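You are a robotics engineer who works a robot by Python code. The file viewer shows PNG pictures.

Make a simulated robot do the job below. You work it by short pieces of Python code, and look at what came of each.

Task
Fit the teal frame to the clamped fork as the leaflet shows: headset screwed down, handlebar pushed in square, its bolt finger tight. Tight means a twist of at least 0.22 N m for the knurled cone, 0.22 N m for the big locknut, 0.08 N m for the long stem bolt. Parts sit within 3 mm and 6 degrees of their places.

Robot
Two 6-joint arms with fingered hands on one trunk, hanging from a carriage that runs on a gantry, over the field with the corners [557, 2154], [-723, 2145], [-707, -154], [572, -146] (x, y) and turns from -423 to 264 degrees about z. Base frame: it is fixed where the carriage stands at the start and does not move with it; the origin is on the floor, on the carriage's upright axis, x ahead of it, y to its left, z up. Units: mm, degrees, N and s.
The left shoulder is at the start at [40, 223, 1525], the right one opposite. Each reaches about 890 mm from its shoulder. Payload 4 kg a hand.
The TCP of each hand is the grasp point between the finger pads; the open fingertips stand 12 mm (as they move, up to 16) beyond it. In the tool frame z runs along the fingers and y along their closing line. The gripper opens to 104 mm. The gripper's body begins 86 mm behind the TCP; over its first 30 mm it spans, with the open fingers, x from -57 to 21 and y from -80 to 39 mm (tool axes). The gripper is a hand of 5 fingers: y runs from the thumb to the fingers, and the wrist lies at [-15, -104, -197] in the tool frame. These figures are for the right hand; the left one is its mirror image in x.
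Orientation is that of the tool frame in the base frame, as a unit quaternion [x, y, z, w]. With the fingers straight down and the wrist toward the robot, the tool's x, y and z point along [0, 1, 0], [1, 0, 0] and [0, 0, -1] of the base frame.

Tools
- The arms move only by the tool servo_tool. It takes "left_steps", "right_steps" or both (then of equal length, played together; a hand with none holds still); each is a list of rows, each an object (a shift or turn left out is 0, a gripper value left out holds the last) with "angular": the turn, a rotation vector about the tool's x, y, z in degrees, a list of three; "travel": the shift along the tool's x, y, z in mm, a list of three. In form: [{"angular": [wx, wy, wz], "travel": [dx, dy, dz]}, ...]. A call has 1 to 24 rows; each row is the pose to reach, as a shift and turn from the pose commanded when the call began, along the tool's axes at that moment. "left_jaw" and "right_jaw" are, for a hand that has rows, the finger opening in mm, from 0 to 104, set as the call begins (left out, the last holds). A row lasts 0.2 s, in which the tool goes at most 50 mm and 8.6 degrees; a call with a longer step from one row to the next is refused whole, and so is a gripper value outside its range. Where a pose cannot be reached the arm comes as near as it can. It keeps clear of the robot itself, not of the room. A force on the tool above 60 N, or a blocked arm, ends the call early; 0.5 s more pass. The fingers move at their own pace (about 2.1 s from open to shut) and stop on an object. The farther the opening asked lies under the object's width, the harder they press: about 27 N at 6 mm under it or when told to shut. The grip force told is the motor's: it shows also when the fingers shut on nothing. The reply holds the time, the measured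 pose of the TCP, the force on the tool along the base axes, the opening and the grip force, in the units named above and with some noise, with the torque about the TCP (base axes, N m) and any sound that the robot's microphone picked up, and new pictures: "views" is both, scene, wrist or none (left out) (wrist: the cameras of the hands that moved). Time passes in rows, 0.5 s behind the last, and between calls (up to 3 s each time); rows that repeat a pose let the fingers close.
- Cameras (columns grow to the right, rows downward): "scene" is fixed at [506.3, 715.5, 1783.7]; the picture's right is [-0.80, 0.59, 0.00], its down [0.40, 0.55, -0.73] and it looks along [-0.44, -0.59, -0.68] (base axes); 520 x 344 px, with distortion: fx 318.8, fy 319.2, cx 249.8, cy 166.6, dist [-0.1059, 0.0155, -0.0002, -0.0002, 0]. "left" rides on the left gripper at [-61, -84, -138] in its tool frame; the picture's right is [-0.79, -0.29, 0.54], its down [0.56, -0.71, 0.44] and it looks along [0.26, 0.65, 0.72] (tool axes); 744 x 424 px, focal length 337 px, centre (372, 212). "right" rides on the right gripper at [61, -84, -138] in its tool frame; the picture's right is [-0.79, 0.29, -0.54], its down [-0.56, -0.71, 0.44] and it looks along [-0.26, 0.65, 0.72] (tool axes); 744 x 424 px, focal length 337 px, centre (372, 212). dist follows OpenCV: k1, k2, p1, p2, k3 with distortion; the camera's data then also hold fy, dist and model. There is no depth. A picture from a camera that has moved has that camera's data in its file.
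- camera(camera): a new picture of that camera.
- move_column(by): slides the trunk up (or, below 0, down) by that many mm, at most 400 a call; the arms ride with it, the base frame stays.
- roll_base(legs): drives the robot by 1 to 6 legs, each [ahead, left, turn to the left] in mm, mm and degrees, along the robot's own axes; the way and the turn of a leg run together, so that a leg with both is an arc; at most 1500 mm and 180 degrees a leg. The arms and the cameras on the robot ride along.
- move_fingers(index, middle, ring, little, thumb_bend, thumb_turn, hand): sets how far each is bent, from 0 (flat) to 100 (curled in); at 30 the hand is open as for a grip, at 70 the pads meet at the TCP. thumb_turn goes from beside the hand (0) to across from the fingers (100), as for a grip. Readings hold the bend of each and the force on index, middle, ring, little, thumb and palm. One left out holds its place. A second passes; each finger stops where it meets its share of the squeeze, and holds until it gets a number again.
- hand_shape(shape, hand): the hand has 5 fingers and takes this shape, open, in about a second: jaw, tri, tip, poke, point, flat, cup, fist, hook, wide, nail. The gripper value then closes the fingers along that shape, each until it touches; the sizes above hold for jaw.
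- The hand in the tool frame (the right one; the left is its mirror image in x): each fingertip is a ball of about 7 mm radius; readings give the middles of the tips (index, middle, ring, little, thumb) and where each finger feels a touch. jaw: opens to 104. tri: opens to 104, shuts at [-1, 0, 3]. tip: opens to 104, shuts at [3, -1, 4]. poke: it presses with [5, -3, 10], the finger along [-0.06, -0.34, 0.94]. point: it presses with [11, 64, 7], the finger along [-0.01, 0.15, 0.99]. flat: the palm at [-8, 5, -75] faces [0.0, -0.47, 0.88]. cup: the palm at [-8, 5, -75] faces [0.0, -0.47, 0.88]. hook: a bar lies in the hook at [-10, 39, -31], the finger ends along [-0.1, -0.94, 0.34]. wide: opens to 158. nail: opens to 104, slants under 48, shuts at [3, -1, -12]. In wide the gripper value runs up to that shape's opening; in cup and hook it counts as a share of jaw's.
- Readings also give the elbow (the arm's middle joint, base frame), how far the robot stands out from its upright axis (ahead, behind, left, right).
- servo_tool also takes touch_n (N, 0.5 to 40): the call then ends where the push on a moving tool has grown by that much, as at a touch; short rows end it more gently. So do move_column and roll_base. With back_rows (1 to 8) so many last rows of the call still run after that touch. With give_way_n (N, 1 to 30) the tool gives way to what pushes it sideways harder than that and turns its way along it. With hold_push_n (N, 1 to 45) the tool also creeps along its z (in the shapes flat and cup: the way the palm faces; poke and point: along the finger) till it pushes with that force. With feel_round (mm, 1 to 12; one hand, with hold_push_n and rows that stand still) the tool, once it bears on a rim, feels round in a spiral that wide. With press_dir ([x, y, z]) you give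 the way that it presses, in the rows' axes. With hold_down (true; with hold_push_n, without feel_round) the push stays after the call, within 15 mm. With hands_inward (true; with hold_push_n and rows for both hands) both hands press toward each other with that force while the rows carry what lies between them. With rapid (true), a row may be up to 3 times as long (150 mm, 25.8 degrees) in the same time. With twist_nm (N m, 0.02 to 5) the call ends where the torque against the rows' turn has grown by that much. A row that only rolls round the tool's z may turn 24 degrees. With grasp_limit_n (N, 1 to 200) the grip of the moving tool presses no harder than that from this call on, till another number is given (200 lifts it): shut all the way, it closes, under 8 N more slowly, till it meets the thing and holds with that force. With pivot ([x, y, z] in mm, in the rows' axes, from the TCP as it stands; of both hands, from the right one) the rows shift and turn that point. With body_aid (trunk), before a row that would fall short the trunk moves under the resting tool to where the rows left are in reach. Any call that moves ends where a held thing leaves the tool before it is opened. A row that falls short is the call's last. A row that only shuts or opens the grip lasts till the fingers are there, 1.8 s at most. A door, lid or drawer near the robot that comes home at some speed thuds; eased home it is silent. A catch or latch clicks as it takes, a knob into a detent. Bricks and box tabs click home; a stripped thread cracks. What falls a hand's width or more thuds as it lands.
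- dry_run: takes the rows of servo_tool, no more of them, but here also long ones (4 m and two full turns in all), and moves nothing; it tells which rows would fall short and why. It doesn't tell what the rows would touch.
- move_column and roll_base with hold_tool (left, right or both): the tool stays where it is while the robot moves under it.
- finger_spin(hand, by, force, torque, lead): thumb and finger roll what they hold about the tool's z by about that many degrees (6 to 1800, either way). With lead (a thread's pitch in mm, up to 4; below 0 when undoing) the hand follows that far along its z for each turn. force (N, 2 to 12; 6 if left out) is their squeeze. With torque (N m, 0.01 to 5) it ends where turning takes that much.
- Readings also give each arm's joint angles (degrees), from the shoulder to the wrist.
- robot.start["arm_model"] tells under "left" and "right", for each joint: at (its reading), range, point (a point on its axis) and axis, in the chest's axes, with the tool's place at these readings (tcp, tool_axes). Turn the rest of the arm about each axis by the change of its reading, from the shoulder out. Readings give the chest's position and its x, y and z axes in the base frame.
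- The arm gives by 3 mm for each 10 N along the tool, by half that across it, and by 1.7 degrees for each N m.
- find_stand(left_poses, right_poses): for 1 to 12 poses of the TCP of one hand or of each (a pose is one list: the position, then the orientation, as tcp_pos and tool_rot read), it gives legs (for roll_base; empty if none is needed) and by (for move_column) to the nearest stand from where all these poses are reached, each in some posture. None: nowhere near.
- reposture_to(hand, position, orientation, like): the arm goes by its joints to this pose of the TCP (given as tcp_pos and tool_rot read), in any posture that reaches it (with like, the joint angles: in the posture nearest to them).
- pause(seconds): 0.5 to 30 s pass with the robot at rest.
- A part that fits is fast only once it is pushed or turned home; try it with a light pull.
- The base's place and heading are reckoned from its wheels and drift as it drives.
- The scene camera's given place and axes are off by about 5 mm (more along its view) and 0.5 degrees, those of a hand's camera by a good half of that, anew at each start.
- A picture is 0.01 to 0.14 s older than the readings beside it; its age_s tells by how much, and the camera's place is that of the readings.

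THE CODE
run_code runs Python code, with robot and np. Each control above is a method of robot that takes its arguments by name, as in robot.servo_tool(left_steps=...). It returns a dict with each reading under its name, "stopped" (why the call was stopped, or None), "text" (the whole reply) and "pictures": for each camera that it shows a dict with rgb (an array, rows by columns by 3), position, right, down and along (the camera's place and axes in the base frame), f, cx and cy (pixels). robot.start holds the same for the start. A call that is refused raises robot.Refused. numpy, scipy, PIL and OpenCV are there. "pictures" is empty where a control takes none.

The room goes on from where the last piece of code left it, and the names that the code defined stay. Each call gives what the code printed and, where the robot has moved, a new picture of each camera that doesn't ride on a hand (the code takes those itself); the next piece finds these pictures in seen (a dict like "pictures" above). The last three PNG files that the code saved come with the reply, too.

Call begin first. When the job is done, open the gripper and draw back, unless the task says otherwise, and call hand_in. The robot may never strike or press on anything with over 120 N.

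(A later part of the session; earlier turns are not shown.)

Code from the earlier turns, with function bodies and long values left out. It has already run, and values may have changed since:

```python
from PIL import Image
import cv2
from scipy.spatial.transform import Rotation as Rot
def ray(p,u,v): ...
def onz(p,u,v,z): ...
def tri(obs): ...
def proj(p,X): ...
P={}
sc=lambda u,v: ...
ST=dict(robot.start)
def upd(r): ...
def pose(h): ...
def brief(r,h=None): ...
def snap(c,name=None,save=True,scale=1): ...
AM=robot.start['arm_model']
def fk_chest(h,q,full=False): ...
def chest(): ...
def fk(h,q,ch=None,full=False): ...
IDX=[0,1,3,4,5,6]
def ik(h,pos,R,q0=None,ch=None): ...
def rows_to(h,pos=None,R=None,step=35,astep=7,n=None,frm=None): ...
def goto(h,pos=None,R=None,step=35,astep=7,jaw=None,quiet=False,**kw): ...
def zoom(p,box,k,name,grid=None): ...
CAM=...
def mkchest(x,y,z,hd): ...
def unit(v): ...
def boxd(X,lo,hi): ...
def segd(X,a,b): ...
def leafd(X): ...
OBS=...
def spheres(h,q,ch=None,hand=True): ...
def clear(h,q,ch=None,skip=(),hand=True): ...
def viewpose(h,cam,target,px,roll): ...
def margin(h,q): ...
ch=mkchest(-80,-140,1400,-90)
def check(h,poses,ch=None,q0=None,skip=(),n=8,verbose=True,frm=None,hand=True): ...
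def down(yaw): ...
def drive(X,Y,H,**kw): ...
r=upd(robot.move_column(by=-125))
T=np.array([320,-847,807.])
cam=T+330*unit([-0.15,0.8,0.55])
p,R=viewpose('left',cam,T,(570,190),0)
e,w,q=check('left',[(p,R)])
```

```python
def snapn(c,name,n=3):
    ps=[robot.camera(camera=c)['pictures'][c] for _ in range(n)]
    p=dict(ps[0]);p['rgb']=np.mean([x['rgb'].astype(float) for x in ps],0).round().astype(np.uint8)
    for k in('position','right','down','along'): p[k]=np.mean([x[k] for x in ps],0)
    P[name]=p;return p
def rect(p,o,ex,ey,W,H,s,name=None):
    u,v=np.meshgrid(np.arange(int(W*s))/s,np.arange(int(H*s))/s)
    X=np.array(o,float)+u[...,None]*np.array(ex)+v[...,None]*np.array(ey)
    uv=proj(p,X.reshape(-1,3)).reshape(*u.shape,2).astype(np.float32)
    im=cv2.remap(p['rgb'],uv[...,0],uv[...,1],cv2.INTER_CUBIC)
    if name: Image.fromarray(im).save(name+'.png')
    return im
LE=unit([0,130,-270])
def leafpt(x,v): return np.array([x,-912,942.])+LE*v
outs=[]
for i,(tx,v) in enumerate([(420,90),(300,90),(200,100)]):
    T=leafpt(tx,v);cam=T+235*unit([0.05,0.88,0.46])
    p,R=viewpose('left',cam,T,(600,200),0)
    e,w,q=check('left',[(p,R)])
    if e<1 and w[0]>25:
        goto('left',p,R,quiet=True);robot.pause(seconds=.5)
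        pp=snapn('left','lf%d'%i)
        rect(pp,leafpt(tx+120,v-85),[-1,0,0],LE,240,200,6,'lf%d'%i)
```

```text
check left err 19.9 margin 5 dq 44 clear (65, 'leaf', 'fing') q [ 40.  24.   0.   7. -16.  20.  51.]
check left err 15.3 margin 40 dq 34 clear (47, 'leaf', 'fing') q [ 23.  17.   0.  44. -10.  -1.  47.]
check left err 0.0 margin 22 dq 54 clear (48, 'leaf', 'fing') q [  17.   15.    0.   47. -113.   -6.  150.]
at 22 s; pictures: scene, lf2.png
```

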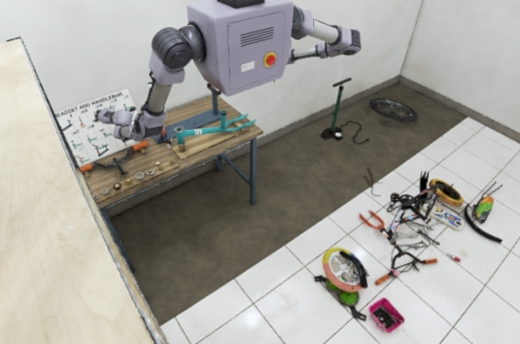

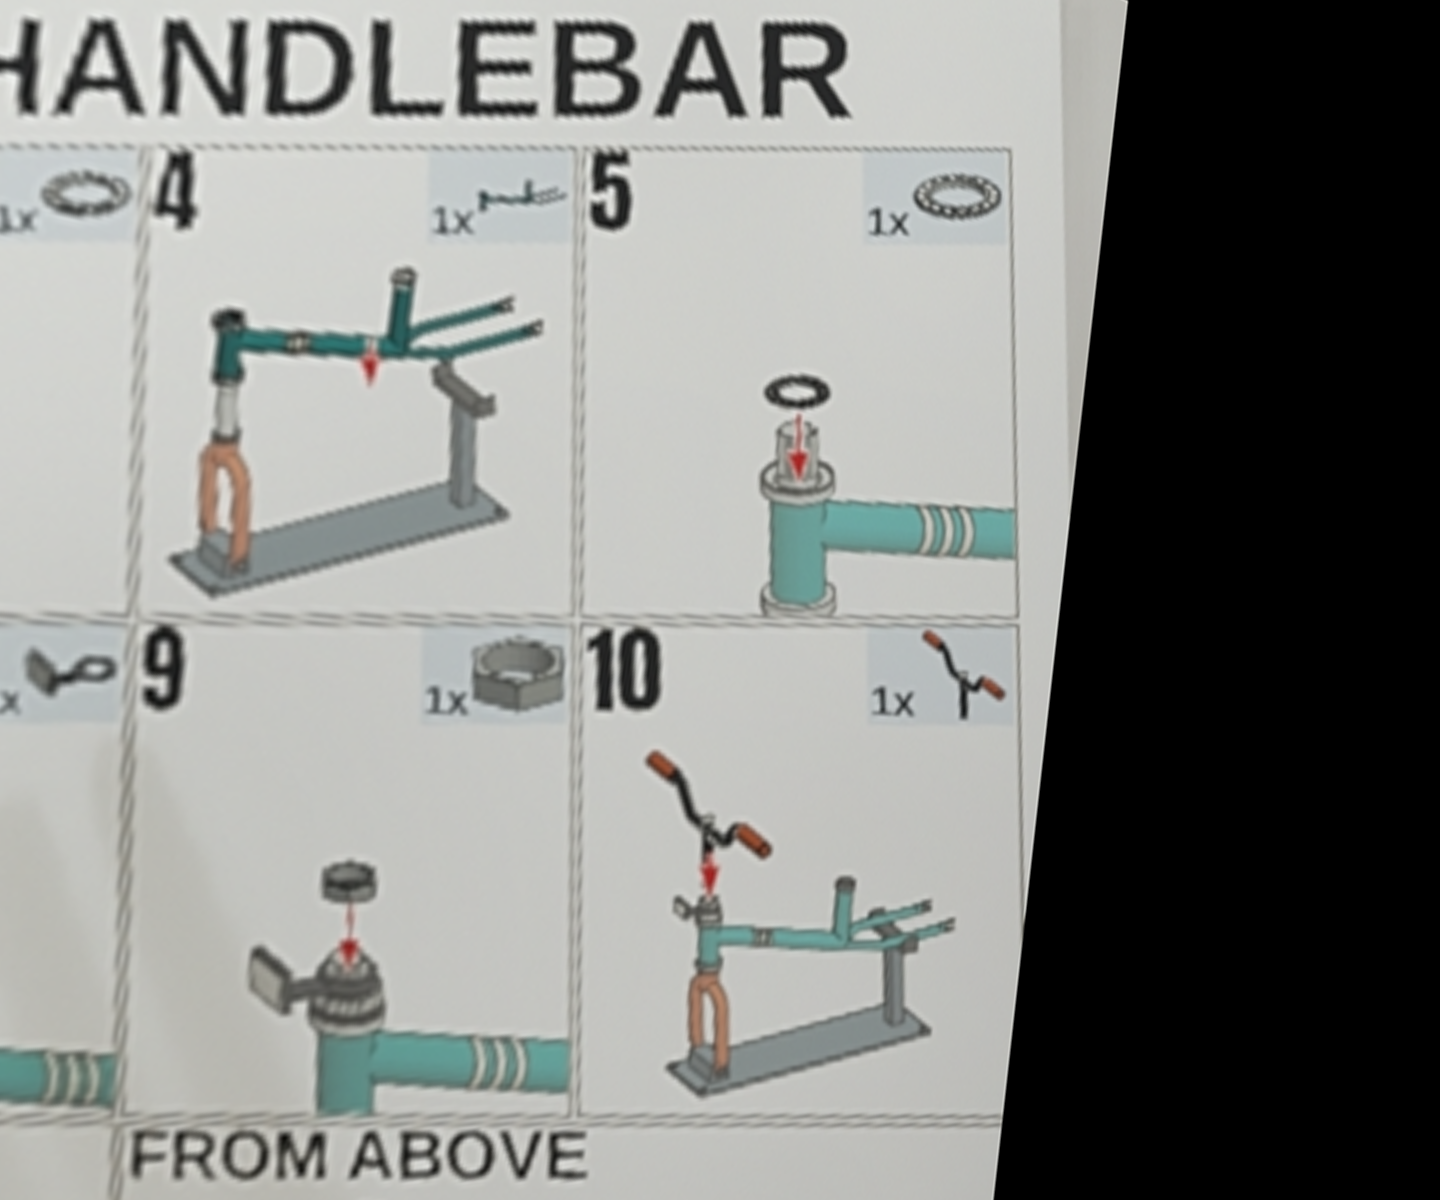

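```python
def findview(h,T,dirs,dist,px,rolls,minclear=25,skip=()):
    best=None
    for d in dirs:
        for roll in rolls:
            p,R=viewpose(h,np.array(T,float)+dist*unit(d),T,px,roll)
            q,e=ik(h,p,R)
            if e>1 or margin(h,q)<5: continue
            e,w,q=check(h,[(p,R)],verbose=False,skip=skip)
            if e<1 and w[0]>=minclear: 
                print('view',d,roll,w,q.round());return p,R
    return None
for i,(tx,v) in enumerate([(400,95),(420,215),(240,230)]):
    T=leafpt(tx,v)
    o=findview('left',T,[[-.1,.88,.46],[-.3,.85,.46],[-.1,.75,.66],[-.3,.7,.66]],240,(590,200),[0,-20,20,-40,40])
    if o:
        goto('left',*o,quiet=True);robot.pause(seconds=.5)
        pp=snapn('left','lg%d'%i)
        rect(pp,leafpt(tx+130,v-80),[-1,0,0],LE,250,170,6,'lg%d'%i)
```

```text
view [-0.3, 0.85, 0.46] 0 (62, 'leaf', 'fing') [ 19.  21.   0.  39. -89. -19. 137.]
view [-0.3, 0.7, 0.66] 0 (32, 'bar', 'thumb') [ 24.  20.   0.  22. -83. -17. 131.]
view [-0.1, 0.88, 0.46] 40 (28, 'bar', 'thumb') [  15.   17.    0.   40. -158.  -21.  160.]
at 28 s; pictures: scene, lg0.png, lg1.png, lg2.png
```

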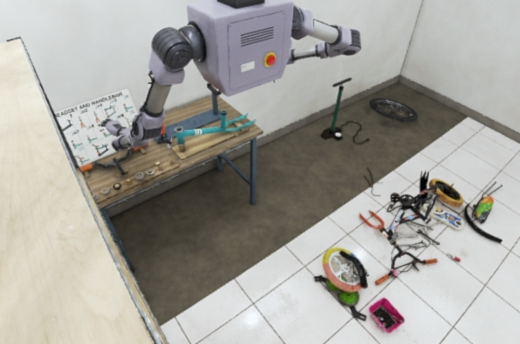

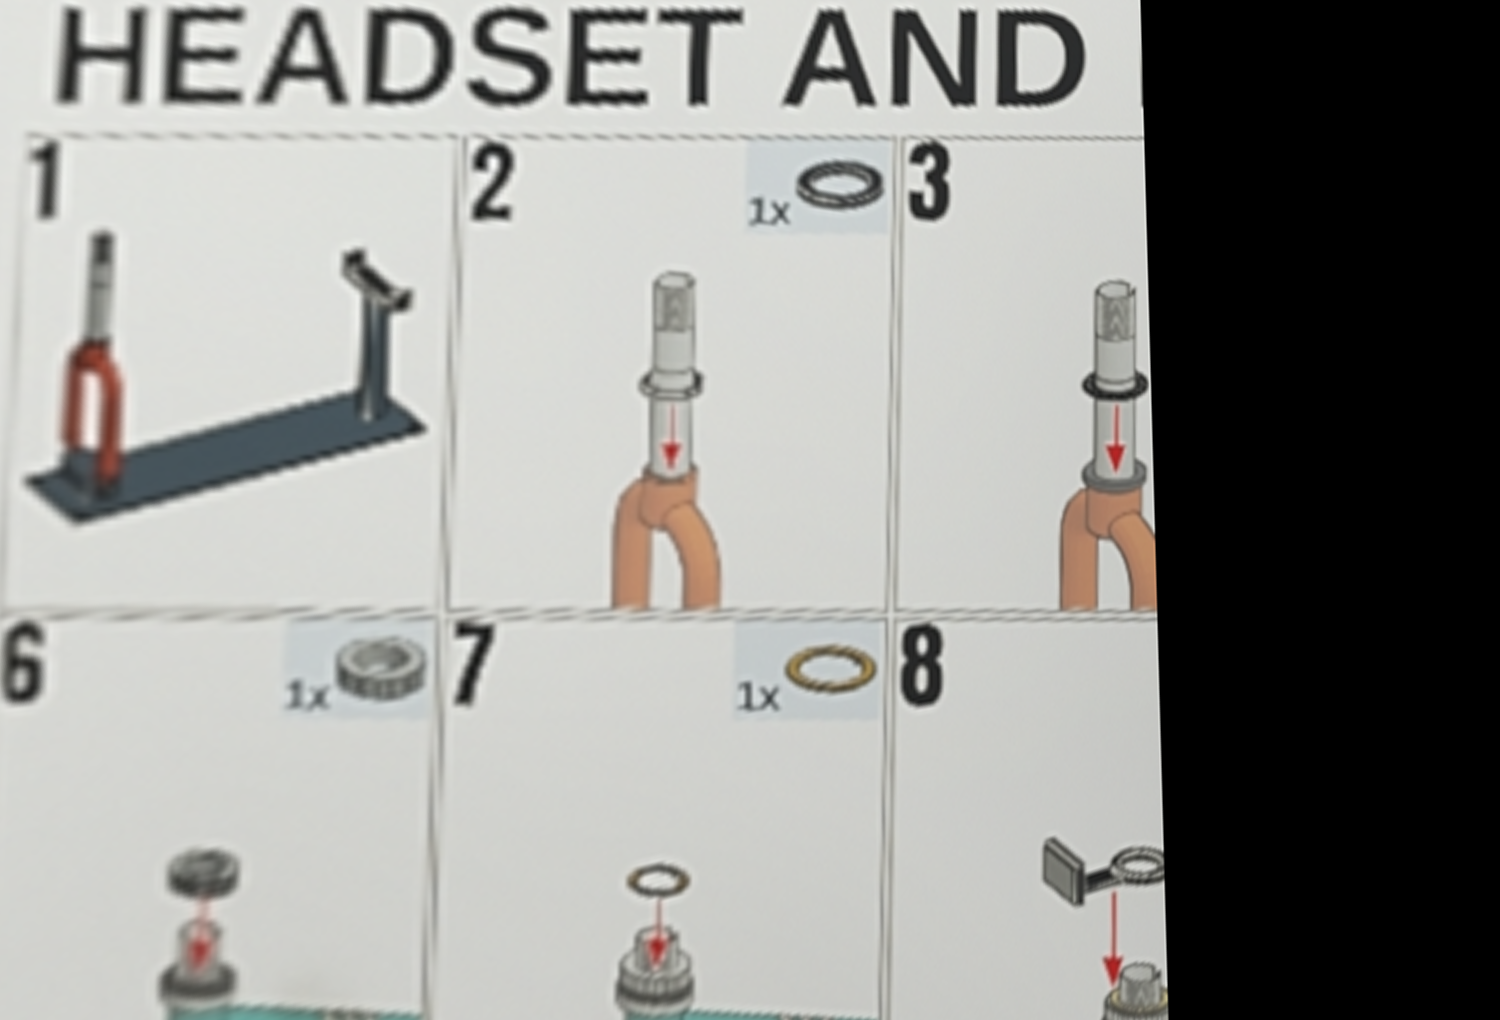

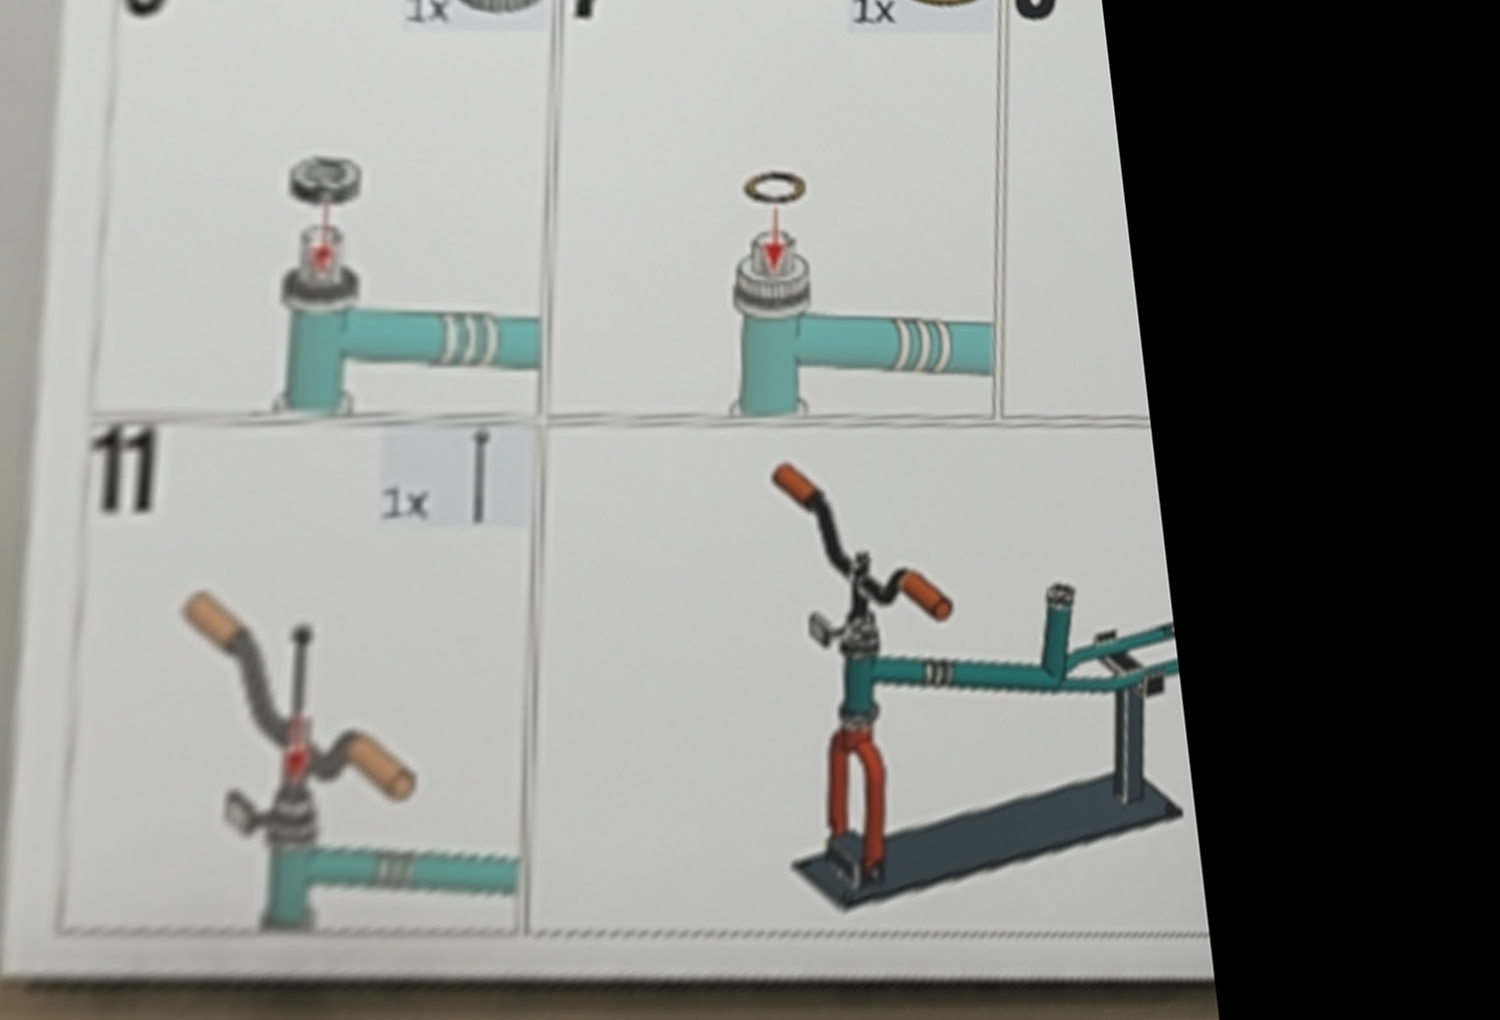

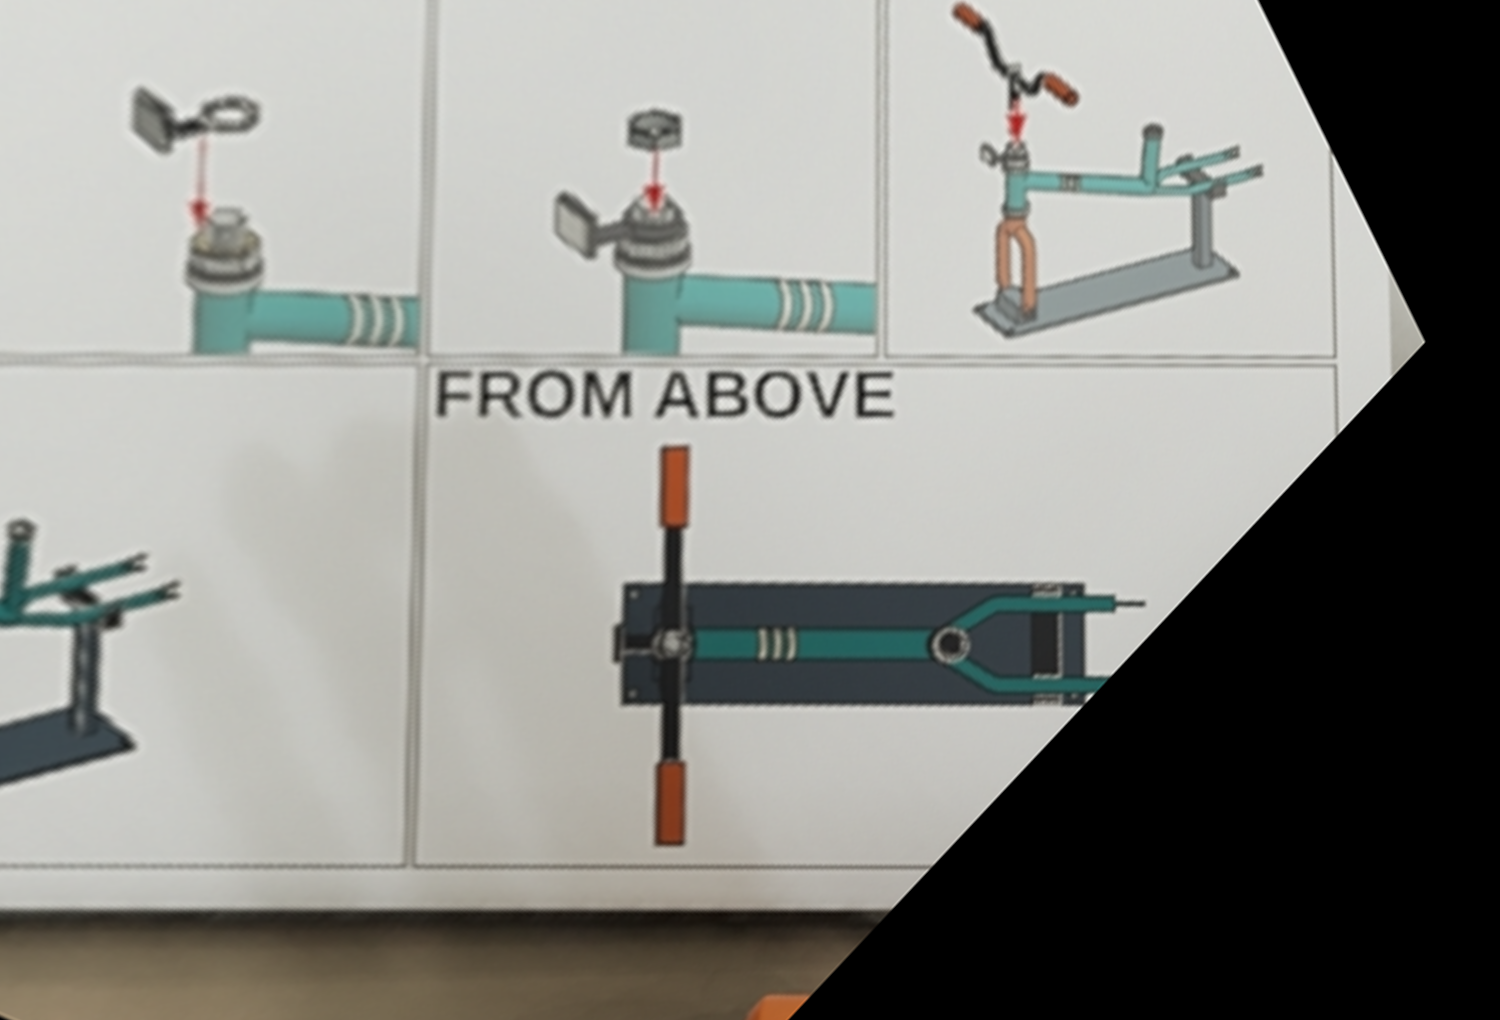

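```python
print(ST['left_joint angles'],pose('left')[0])
p0,R0=pose('left')
path=[(p0+[0,50,60],R0),([380,-540,880],down(-90))]
e,w,q=check('left',path)
if e<1 and w[0]>25:
    for p,R in path: goto('left',p,R)
    snapn('left','s1');zoom(P['s1'],(0,0,744,424),2,'s1')
```

```text
[15.6, 16.8, 0.0, 38.8, -159.5, -21.3, 160.8] [ 322.3 -736.8  815.4]
check left err 0.0 margin 20 dq 80 clear (67, 'bar', 'thumb') q [-16.  36.   0. 103.  29. -48.  10.]
t 29.4 stopped: None
  left [321.0, -687.0, 874.3] [0.929, 0.047, 0.179, 0.322] F [-0.2, -0.4, 0.8] T [0.0, -0.01, -0.01] gap 103.9 gf 0.1 ff [0.0, 0.1, 0.0, 0.0, 0.1, 0.1] J [-0.4, 19.0, 0.0, 65.6, -125.3, -13.2, 130.4]
t 30.5 stopped: None
  left [334.4, -651.8, 875.0] [0.958, 0.034, 0.139, 0.247] F [-0.6, 0.4, -0.2] T [-0.02, 0.03, 0.02] gap 103.9 gf 0.1 ff [0.0, 0.0, 0.0, 0.0, 0.0, 0.1] J [-5.5, 15.3, 0.0, 75.6, -54.4, -9.7, 58.4]
   >> ["left hand out of reach, approached as far as the arm can: row 2 (row 2: the arm can't take that pose from this posture; short by 7.0 mm and 2.0 degrees)"]
at 31 s; pictures: scene, s1.png
```

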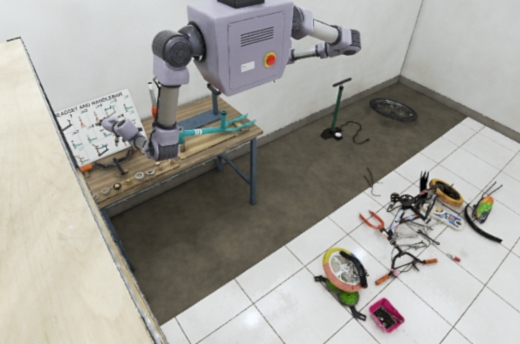

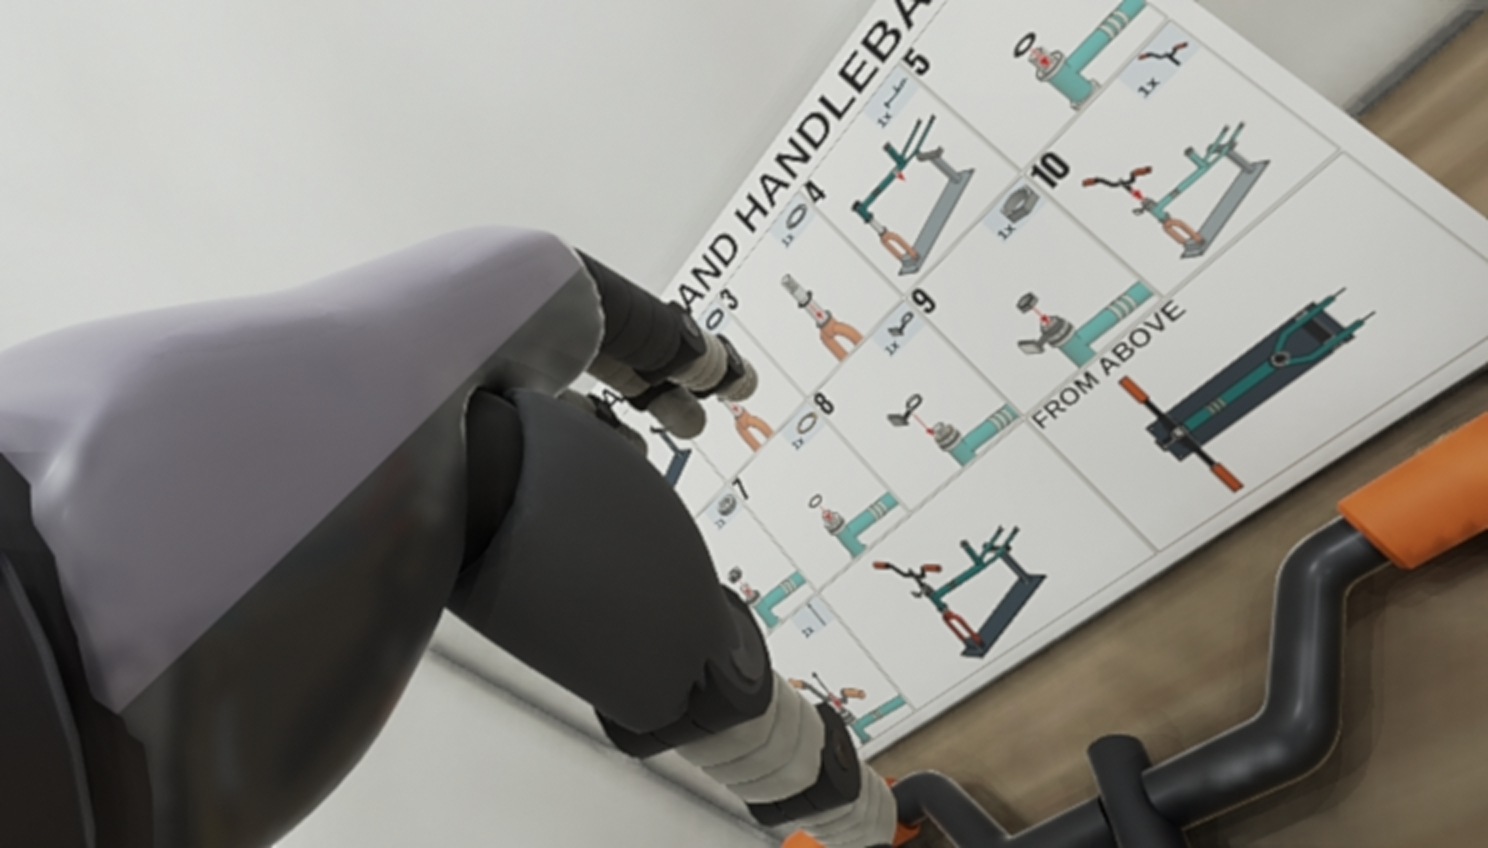

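```python
def tilt(R,ax,deg):
    v=np.zeros(3);v['xyz'.index(ax)]=np.radians(deg);return R@Rot.from_rotvec(v).as_matrix()
def go(h,path,skip=(),minclear=15,hand=True,**kw):
    e,w,q=check(h,path,skip=skip,hand=hand)
    if e>1.5 or w[0]<minclear: raise RuntimeError('path not ok')
    for p,R in path:
        for k in range(3):
            r=goto(h,p,R,quiet=True,**kw)
            if r['stopped']: return r
            if 'out of reach' not in r['text']: break
    brief(r,h);return r
go('left',[([480,-560,850],down(-90))],step=20,astep=4)
snapn('left','s1');zoom(P['s1'],(0,0,744,424),2,'s1')
```

```text
check left err 0.0 margin 43 dq 49 clear (22, 'shelf', 'fore') q [ -7.  42.   0.  82.  49. -41.  -9.]
t 32.9 stopped: None
  left [479.1, -559.0, 853.5] [1.0, 0.0, 0.0, -0.001] F [-0.4, 0.3, -0.1] T [0.0, 0.01, 0.01] gap 103.9 gf 0.1 ff [0.0, 0.1, 0.1, 0.1, 0.0, 0.0] J [-7.2, 42.6, 0.0, 82.5, 48.4, -40.7, -8.0]
at 33 s; pictures: scene, s1.png
```

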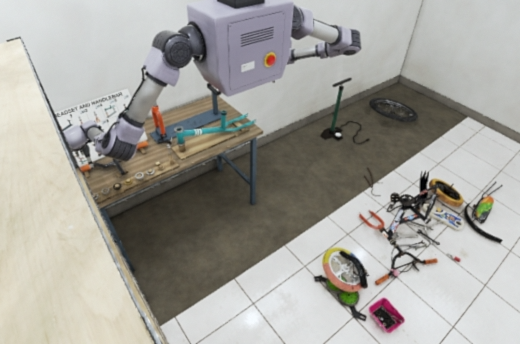

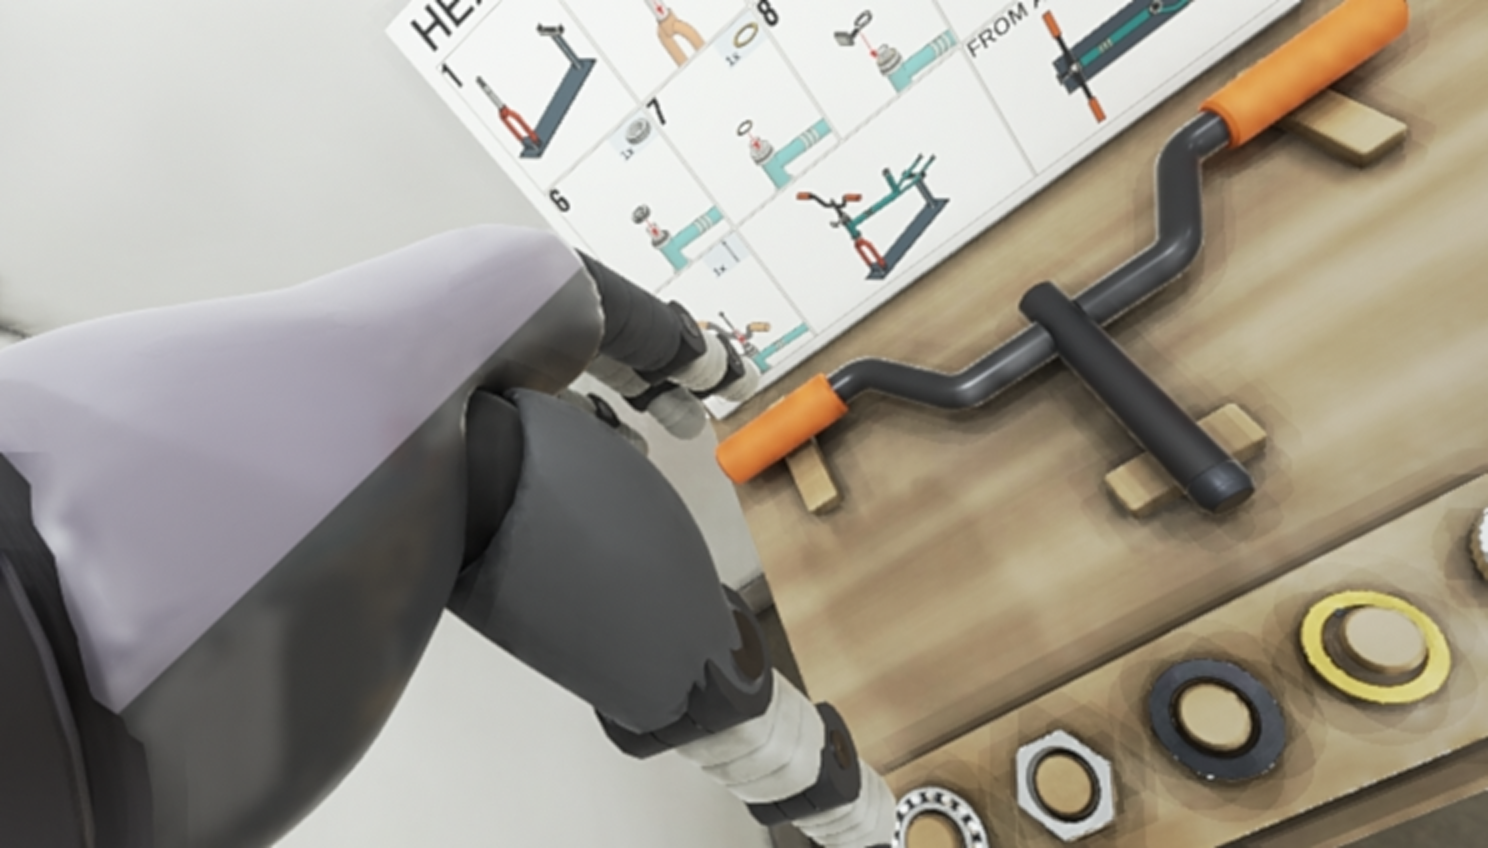

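```python
go('left',[([400,-500,800],down(-75))],step=25,astep=5)
snapn('left','s2');zoom(P['s2'],(0,0,744,424),2,'s2')
go('left',[([300,-440,790],down(-80))],step=25,astep=5)
snapn('left','s3');zoom(P['s3'],(0,0,744,424),2,'s3')
go('left',[([260,-500,880],down(-90))],step=25,astep=5)
snapn('left','s4');zoom(P['s4'],(0,0,744,424),2,'s4')
```

```text
check left err 0.0 margin 48 dq 18 clear (51, 'shelf', 'fore') q [-18.  28.   0.  90.  13. -37.  24.]
t 34.4 stopped: None
  left [397.9, -498.9, 800.3] [0.991, 0.134, 0.0, 0.003] F [0.7, 0.0, 0.0] T [0.01, 0.02, 0.02] gap 103.9 gf 0.1 ff [0.0, 0.0, 0.0, 0.0, 0.1, 0.0] J [-18.6, 27.8, 0.0, 90.7, 12.2, -36.7, 25.0]
check left err 0.0 margin 38 dq 7 clear (56, 'bar', 'fing') q [-28.  16.   0. 101.   2. -37.  21.]
t 35.8 stopped: None
  left [300.7, -439.7, 789.7] [0.996, 0.089, 0.004, -0.002] F [0.4, 0.1, -0.7] T [0.01, 0.0, 0.01] gap 103.9 gf 0.1 ff [0.1, 0.0, 0.0, 0.0, 0.1, 0.0] J [-28.1, 15.6, 0.0, 101.2, 0.9, -37.4, 21.0]
check left err 0.0 margin 28 dq 10 clear (92, 'bar', 'fing') q [-21.  15.   0. 116.  10. -57.   7.]
t 37.2 stopped: None
  left [262.4, -497.8, 880.3] [1.0, -0.001, -0.004, 0.0] F [-0.1, 0.1, -0.3] T [0.03, -0.06, -0.02] gap 103.9 gf 0.0 ff [0.1, 0.1, 0.0, 0.1, 0.1, 0.0] J [-21.5, 16.3, 0.0, 116.2, 10.7, -57.0, 8.0]
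at 37 s; pictures: scene, s2.png, s3.png, s4.png
```

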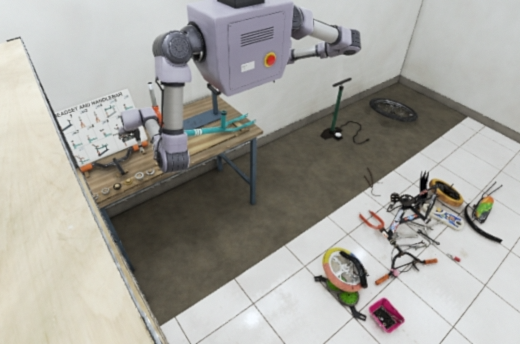

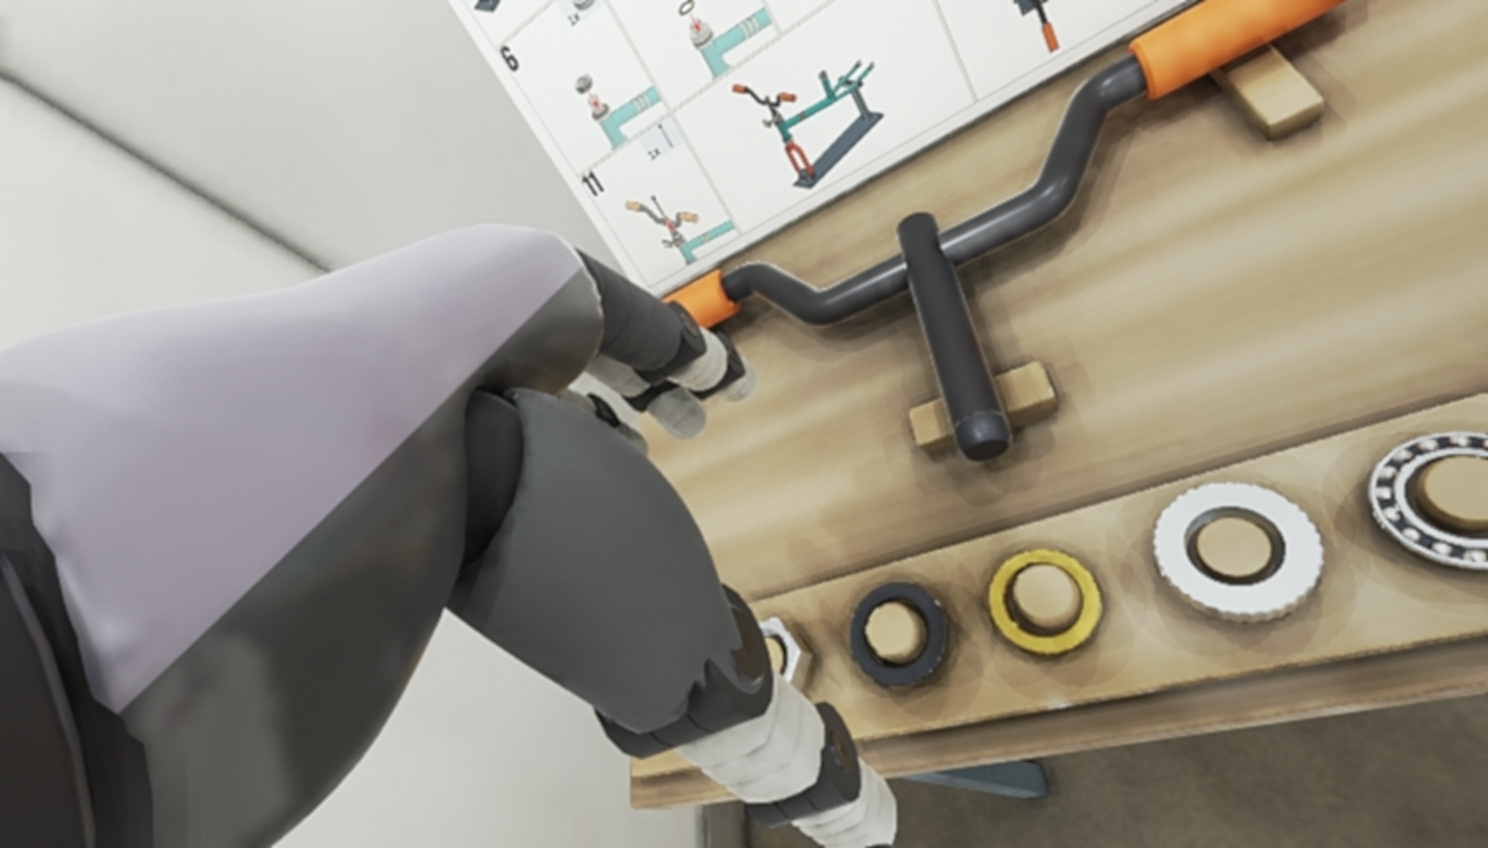

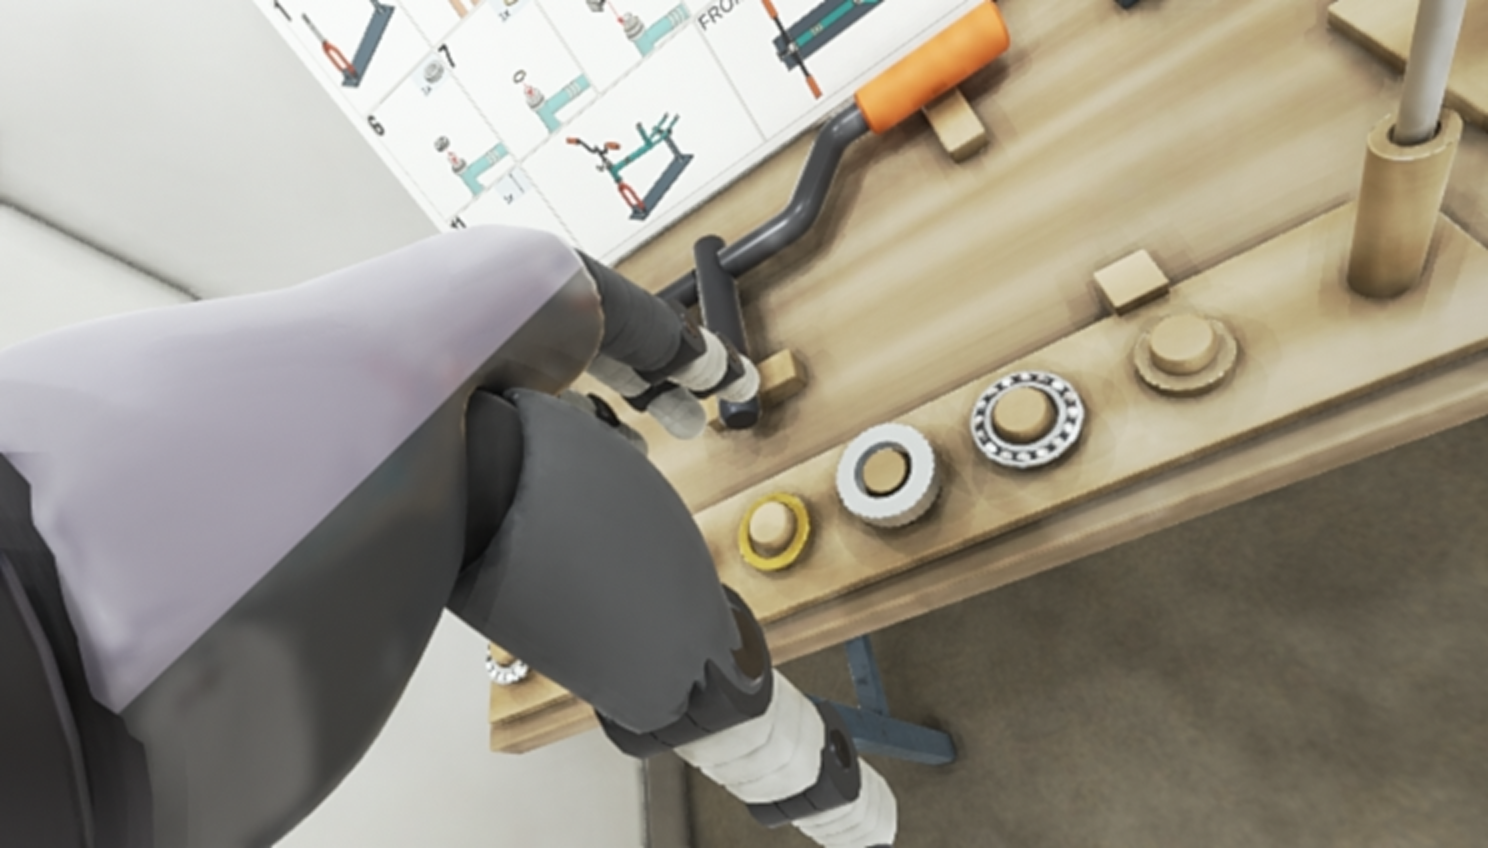

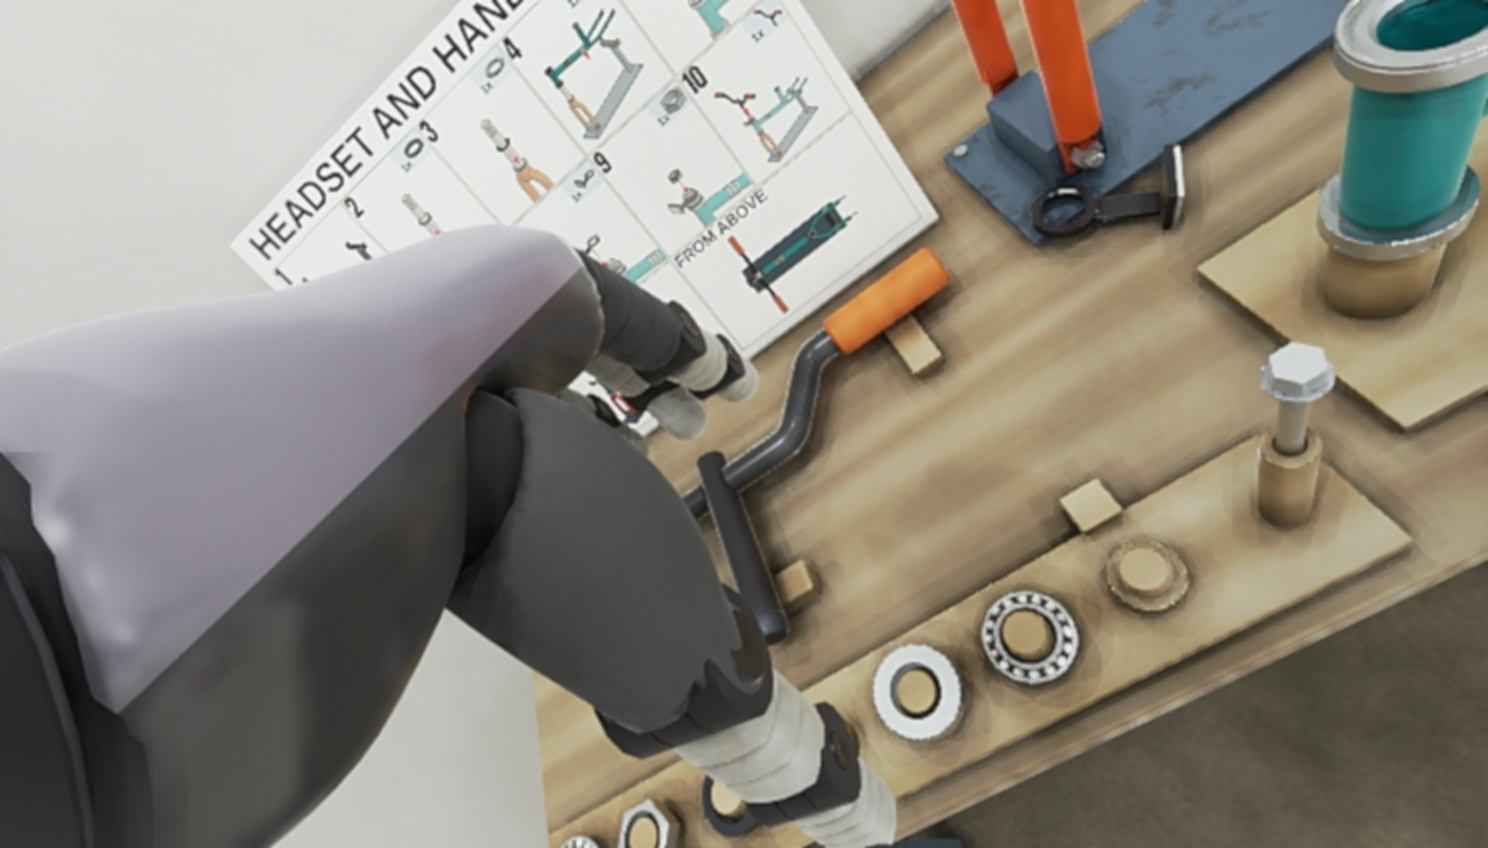

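```python
go('left',[([175,-640,860],down(-100))],step=25,astep=5)
snapn('left','s5');zoom(P['s5'],(0,0,744,424),2,'s5')
go('left',[([190,-690,1000],down(-100))],step=25,astep=5)
snapn('left','s6');zoom(P['s6'],(0,0,744,424),2,'s6')
go('left',[([130,-720,1090],down(-95))],step=25,astep=5)
snapn('left','s7');zoom(P['s7'],(0,0,744,424),2,'s7')
```

```text
check left err 0.0 margin 22 dq 7 clear (71, 'fork', 'fing') q [  5.  -1.   0.  92.   6. -60. -12.]
t 39.1 stopped: None
  left [175.1, -639.8, 861.0] [0.996, -0.088, 0.003, -0.001] F [0.2, 0.5, 0.5] T [-0.02, -0.01, 0.02] gap 103.9 gf 0.1 ff [0.0, 0.1, 0.1, 0.1, 0.0, 0.0] J [4.7, -1.1, 0.0, 92.0, 5.8, -60.5, -12.0]
check left err 0.0 margin 23 dq 8 clear (83, 'fork', 'fing') q [ 17.   1.   0. 102.   8. -82.  -9.]
t 40.8 stopped: None
  left [188.6, -692.8, 997.2] [0.996, -0.087, -0.002, 0.001] F [0.8, -0.9, 0.8] T [-0.02, -0.01, -0.02] gap 103.9 gf 0.1 ff [0.0, 0.0, 0.0, 0.0, 0.1, 0.1] J [17.3, 1.2, 0.0, 101.2, 7.6, -81.8, -8.9]
check left err 0.0 margin 12 dq 8 clear (65, 'fork', 'fing') q [ 29. -11.   0. 101.  -8. -93.  -6.]
t 42.3 stopped: None
  left [128.7, -717.7, 1091.1] [0.999, -0.043, -0.001, 0.001] F [0.0, -0.8, 0.3] T [0.0, 0.01, 0.0] gap 103.9 gf 0.0 ff [0.1, 0.0, 0.0, 0.0, 0.0, 0.0] J [28.2, -11.3, 0.0, 101.7, -7.9, -92.8, -6.3]
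at 42 s; pictures: scene, s5.png, s6.png, s7.png
```

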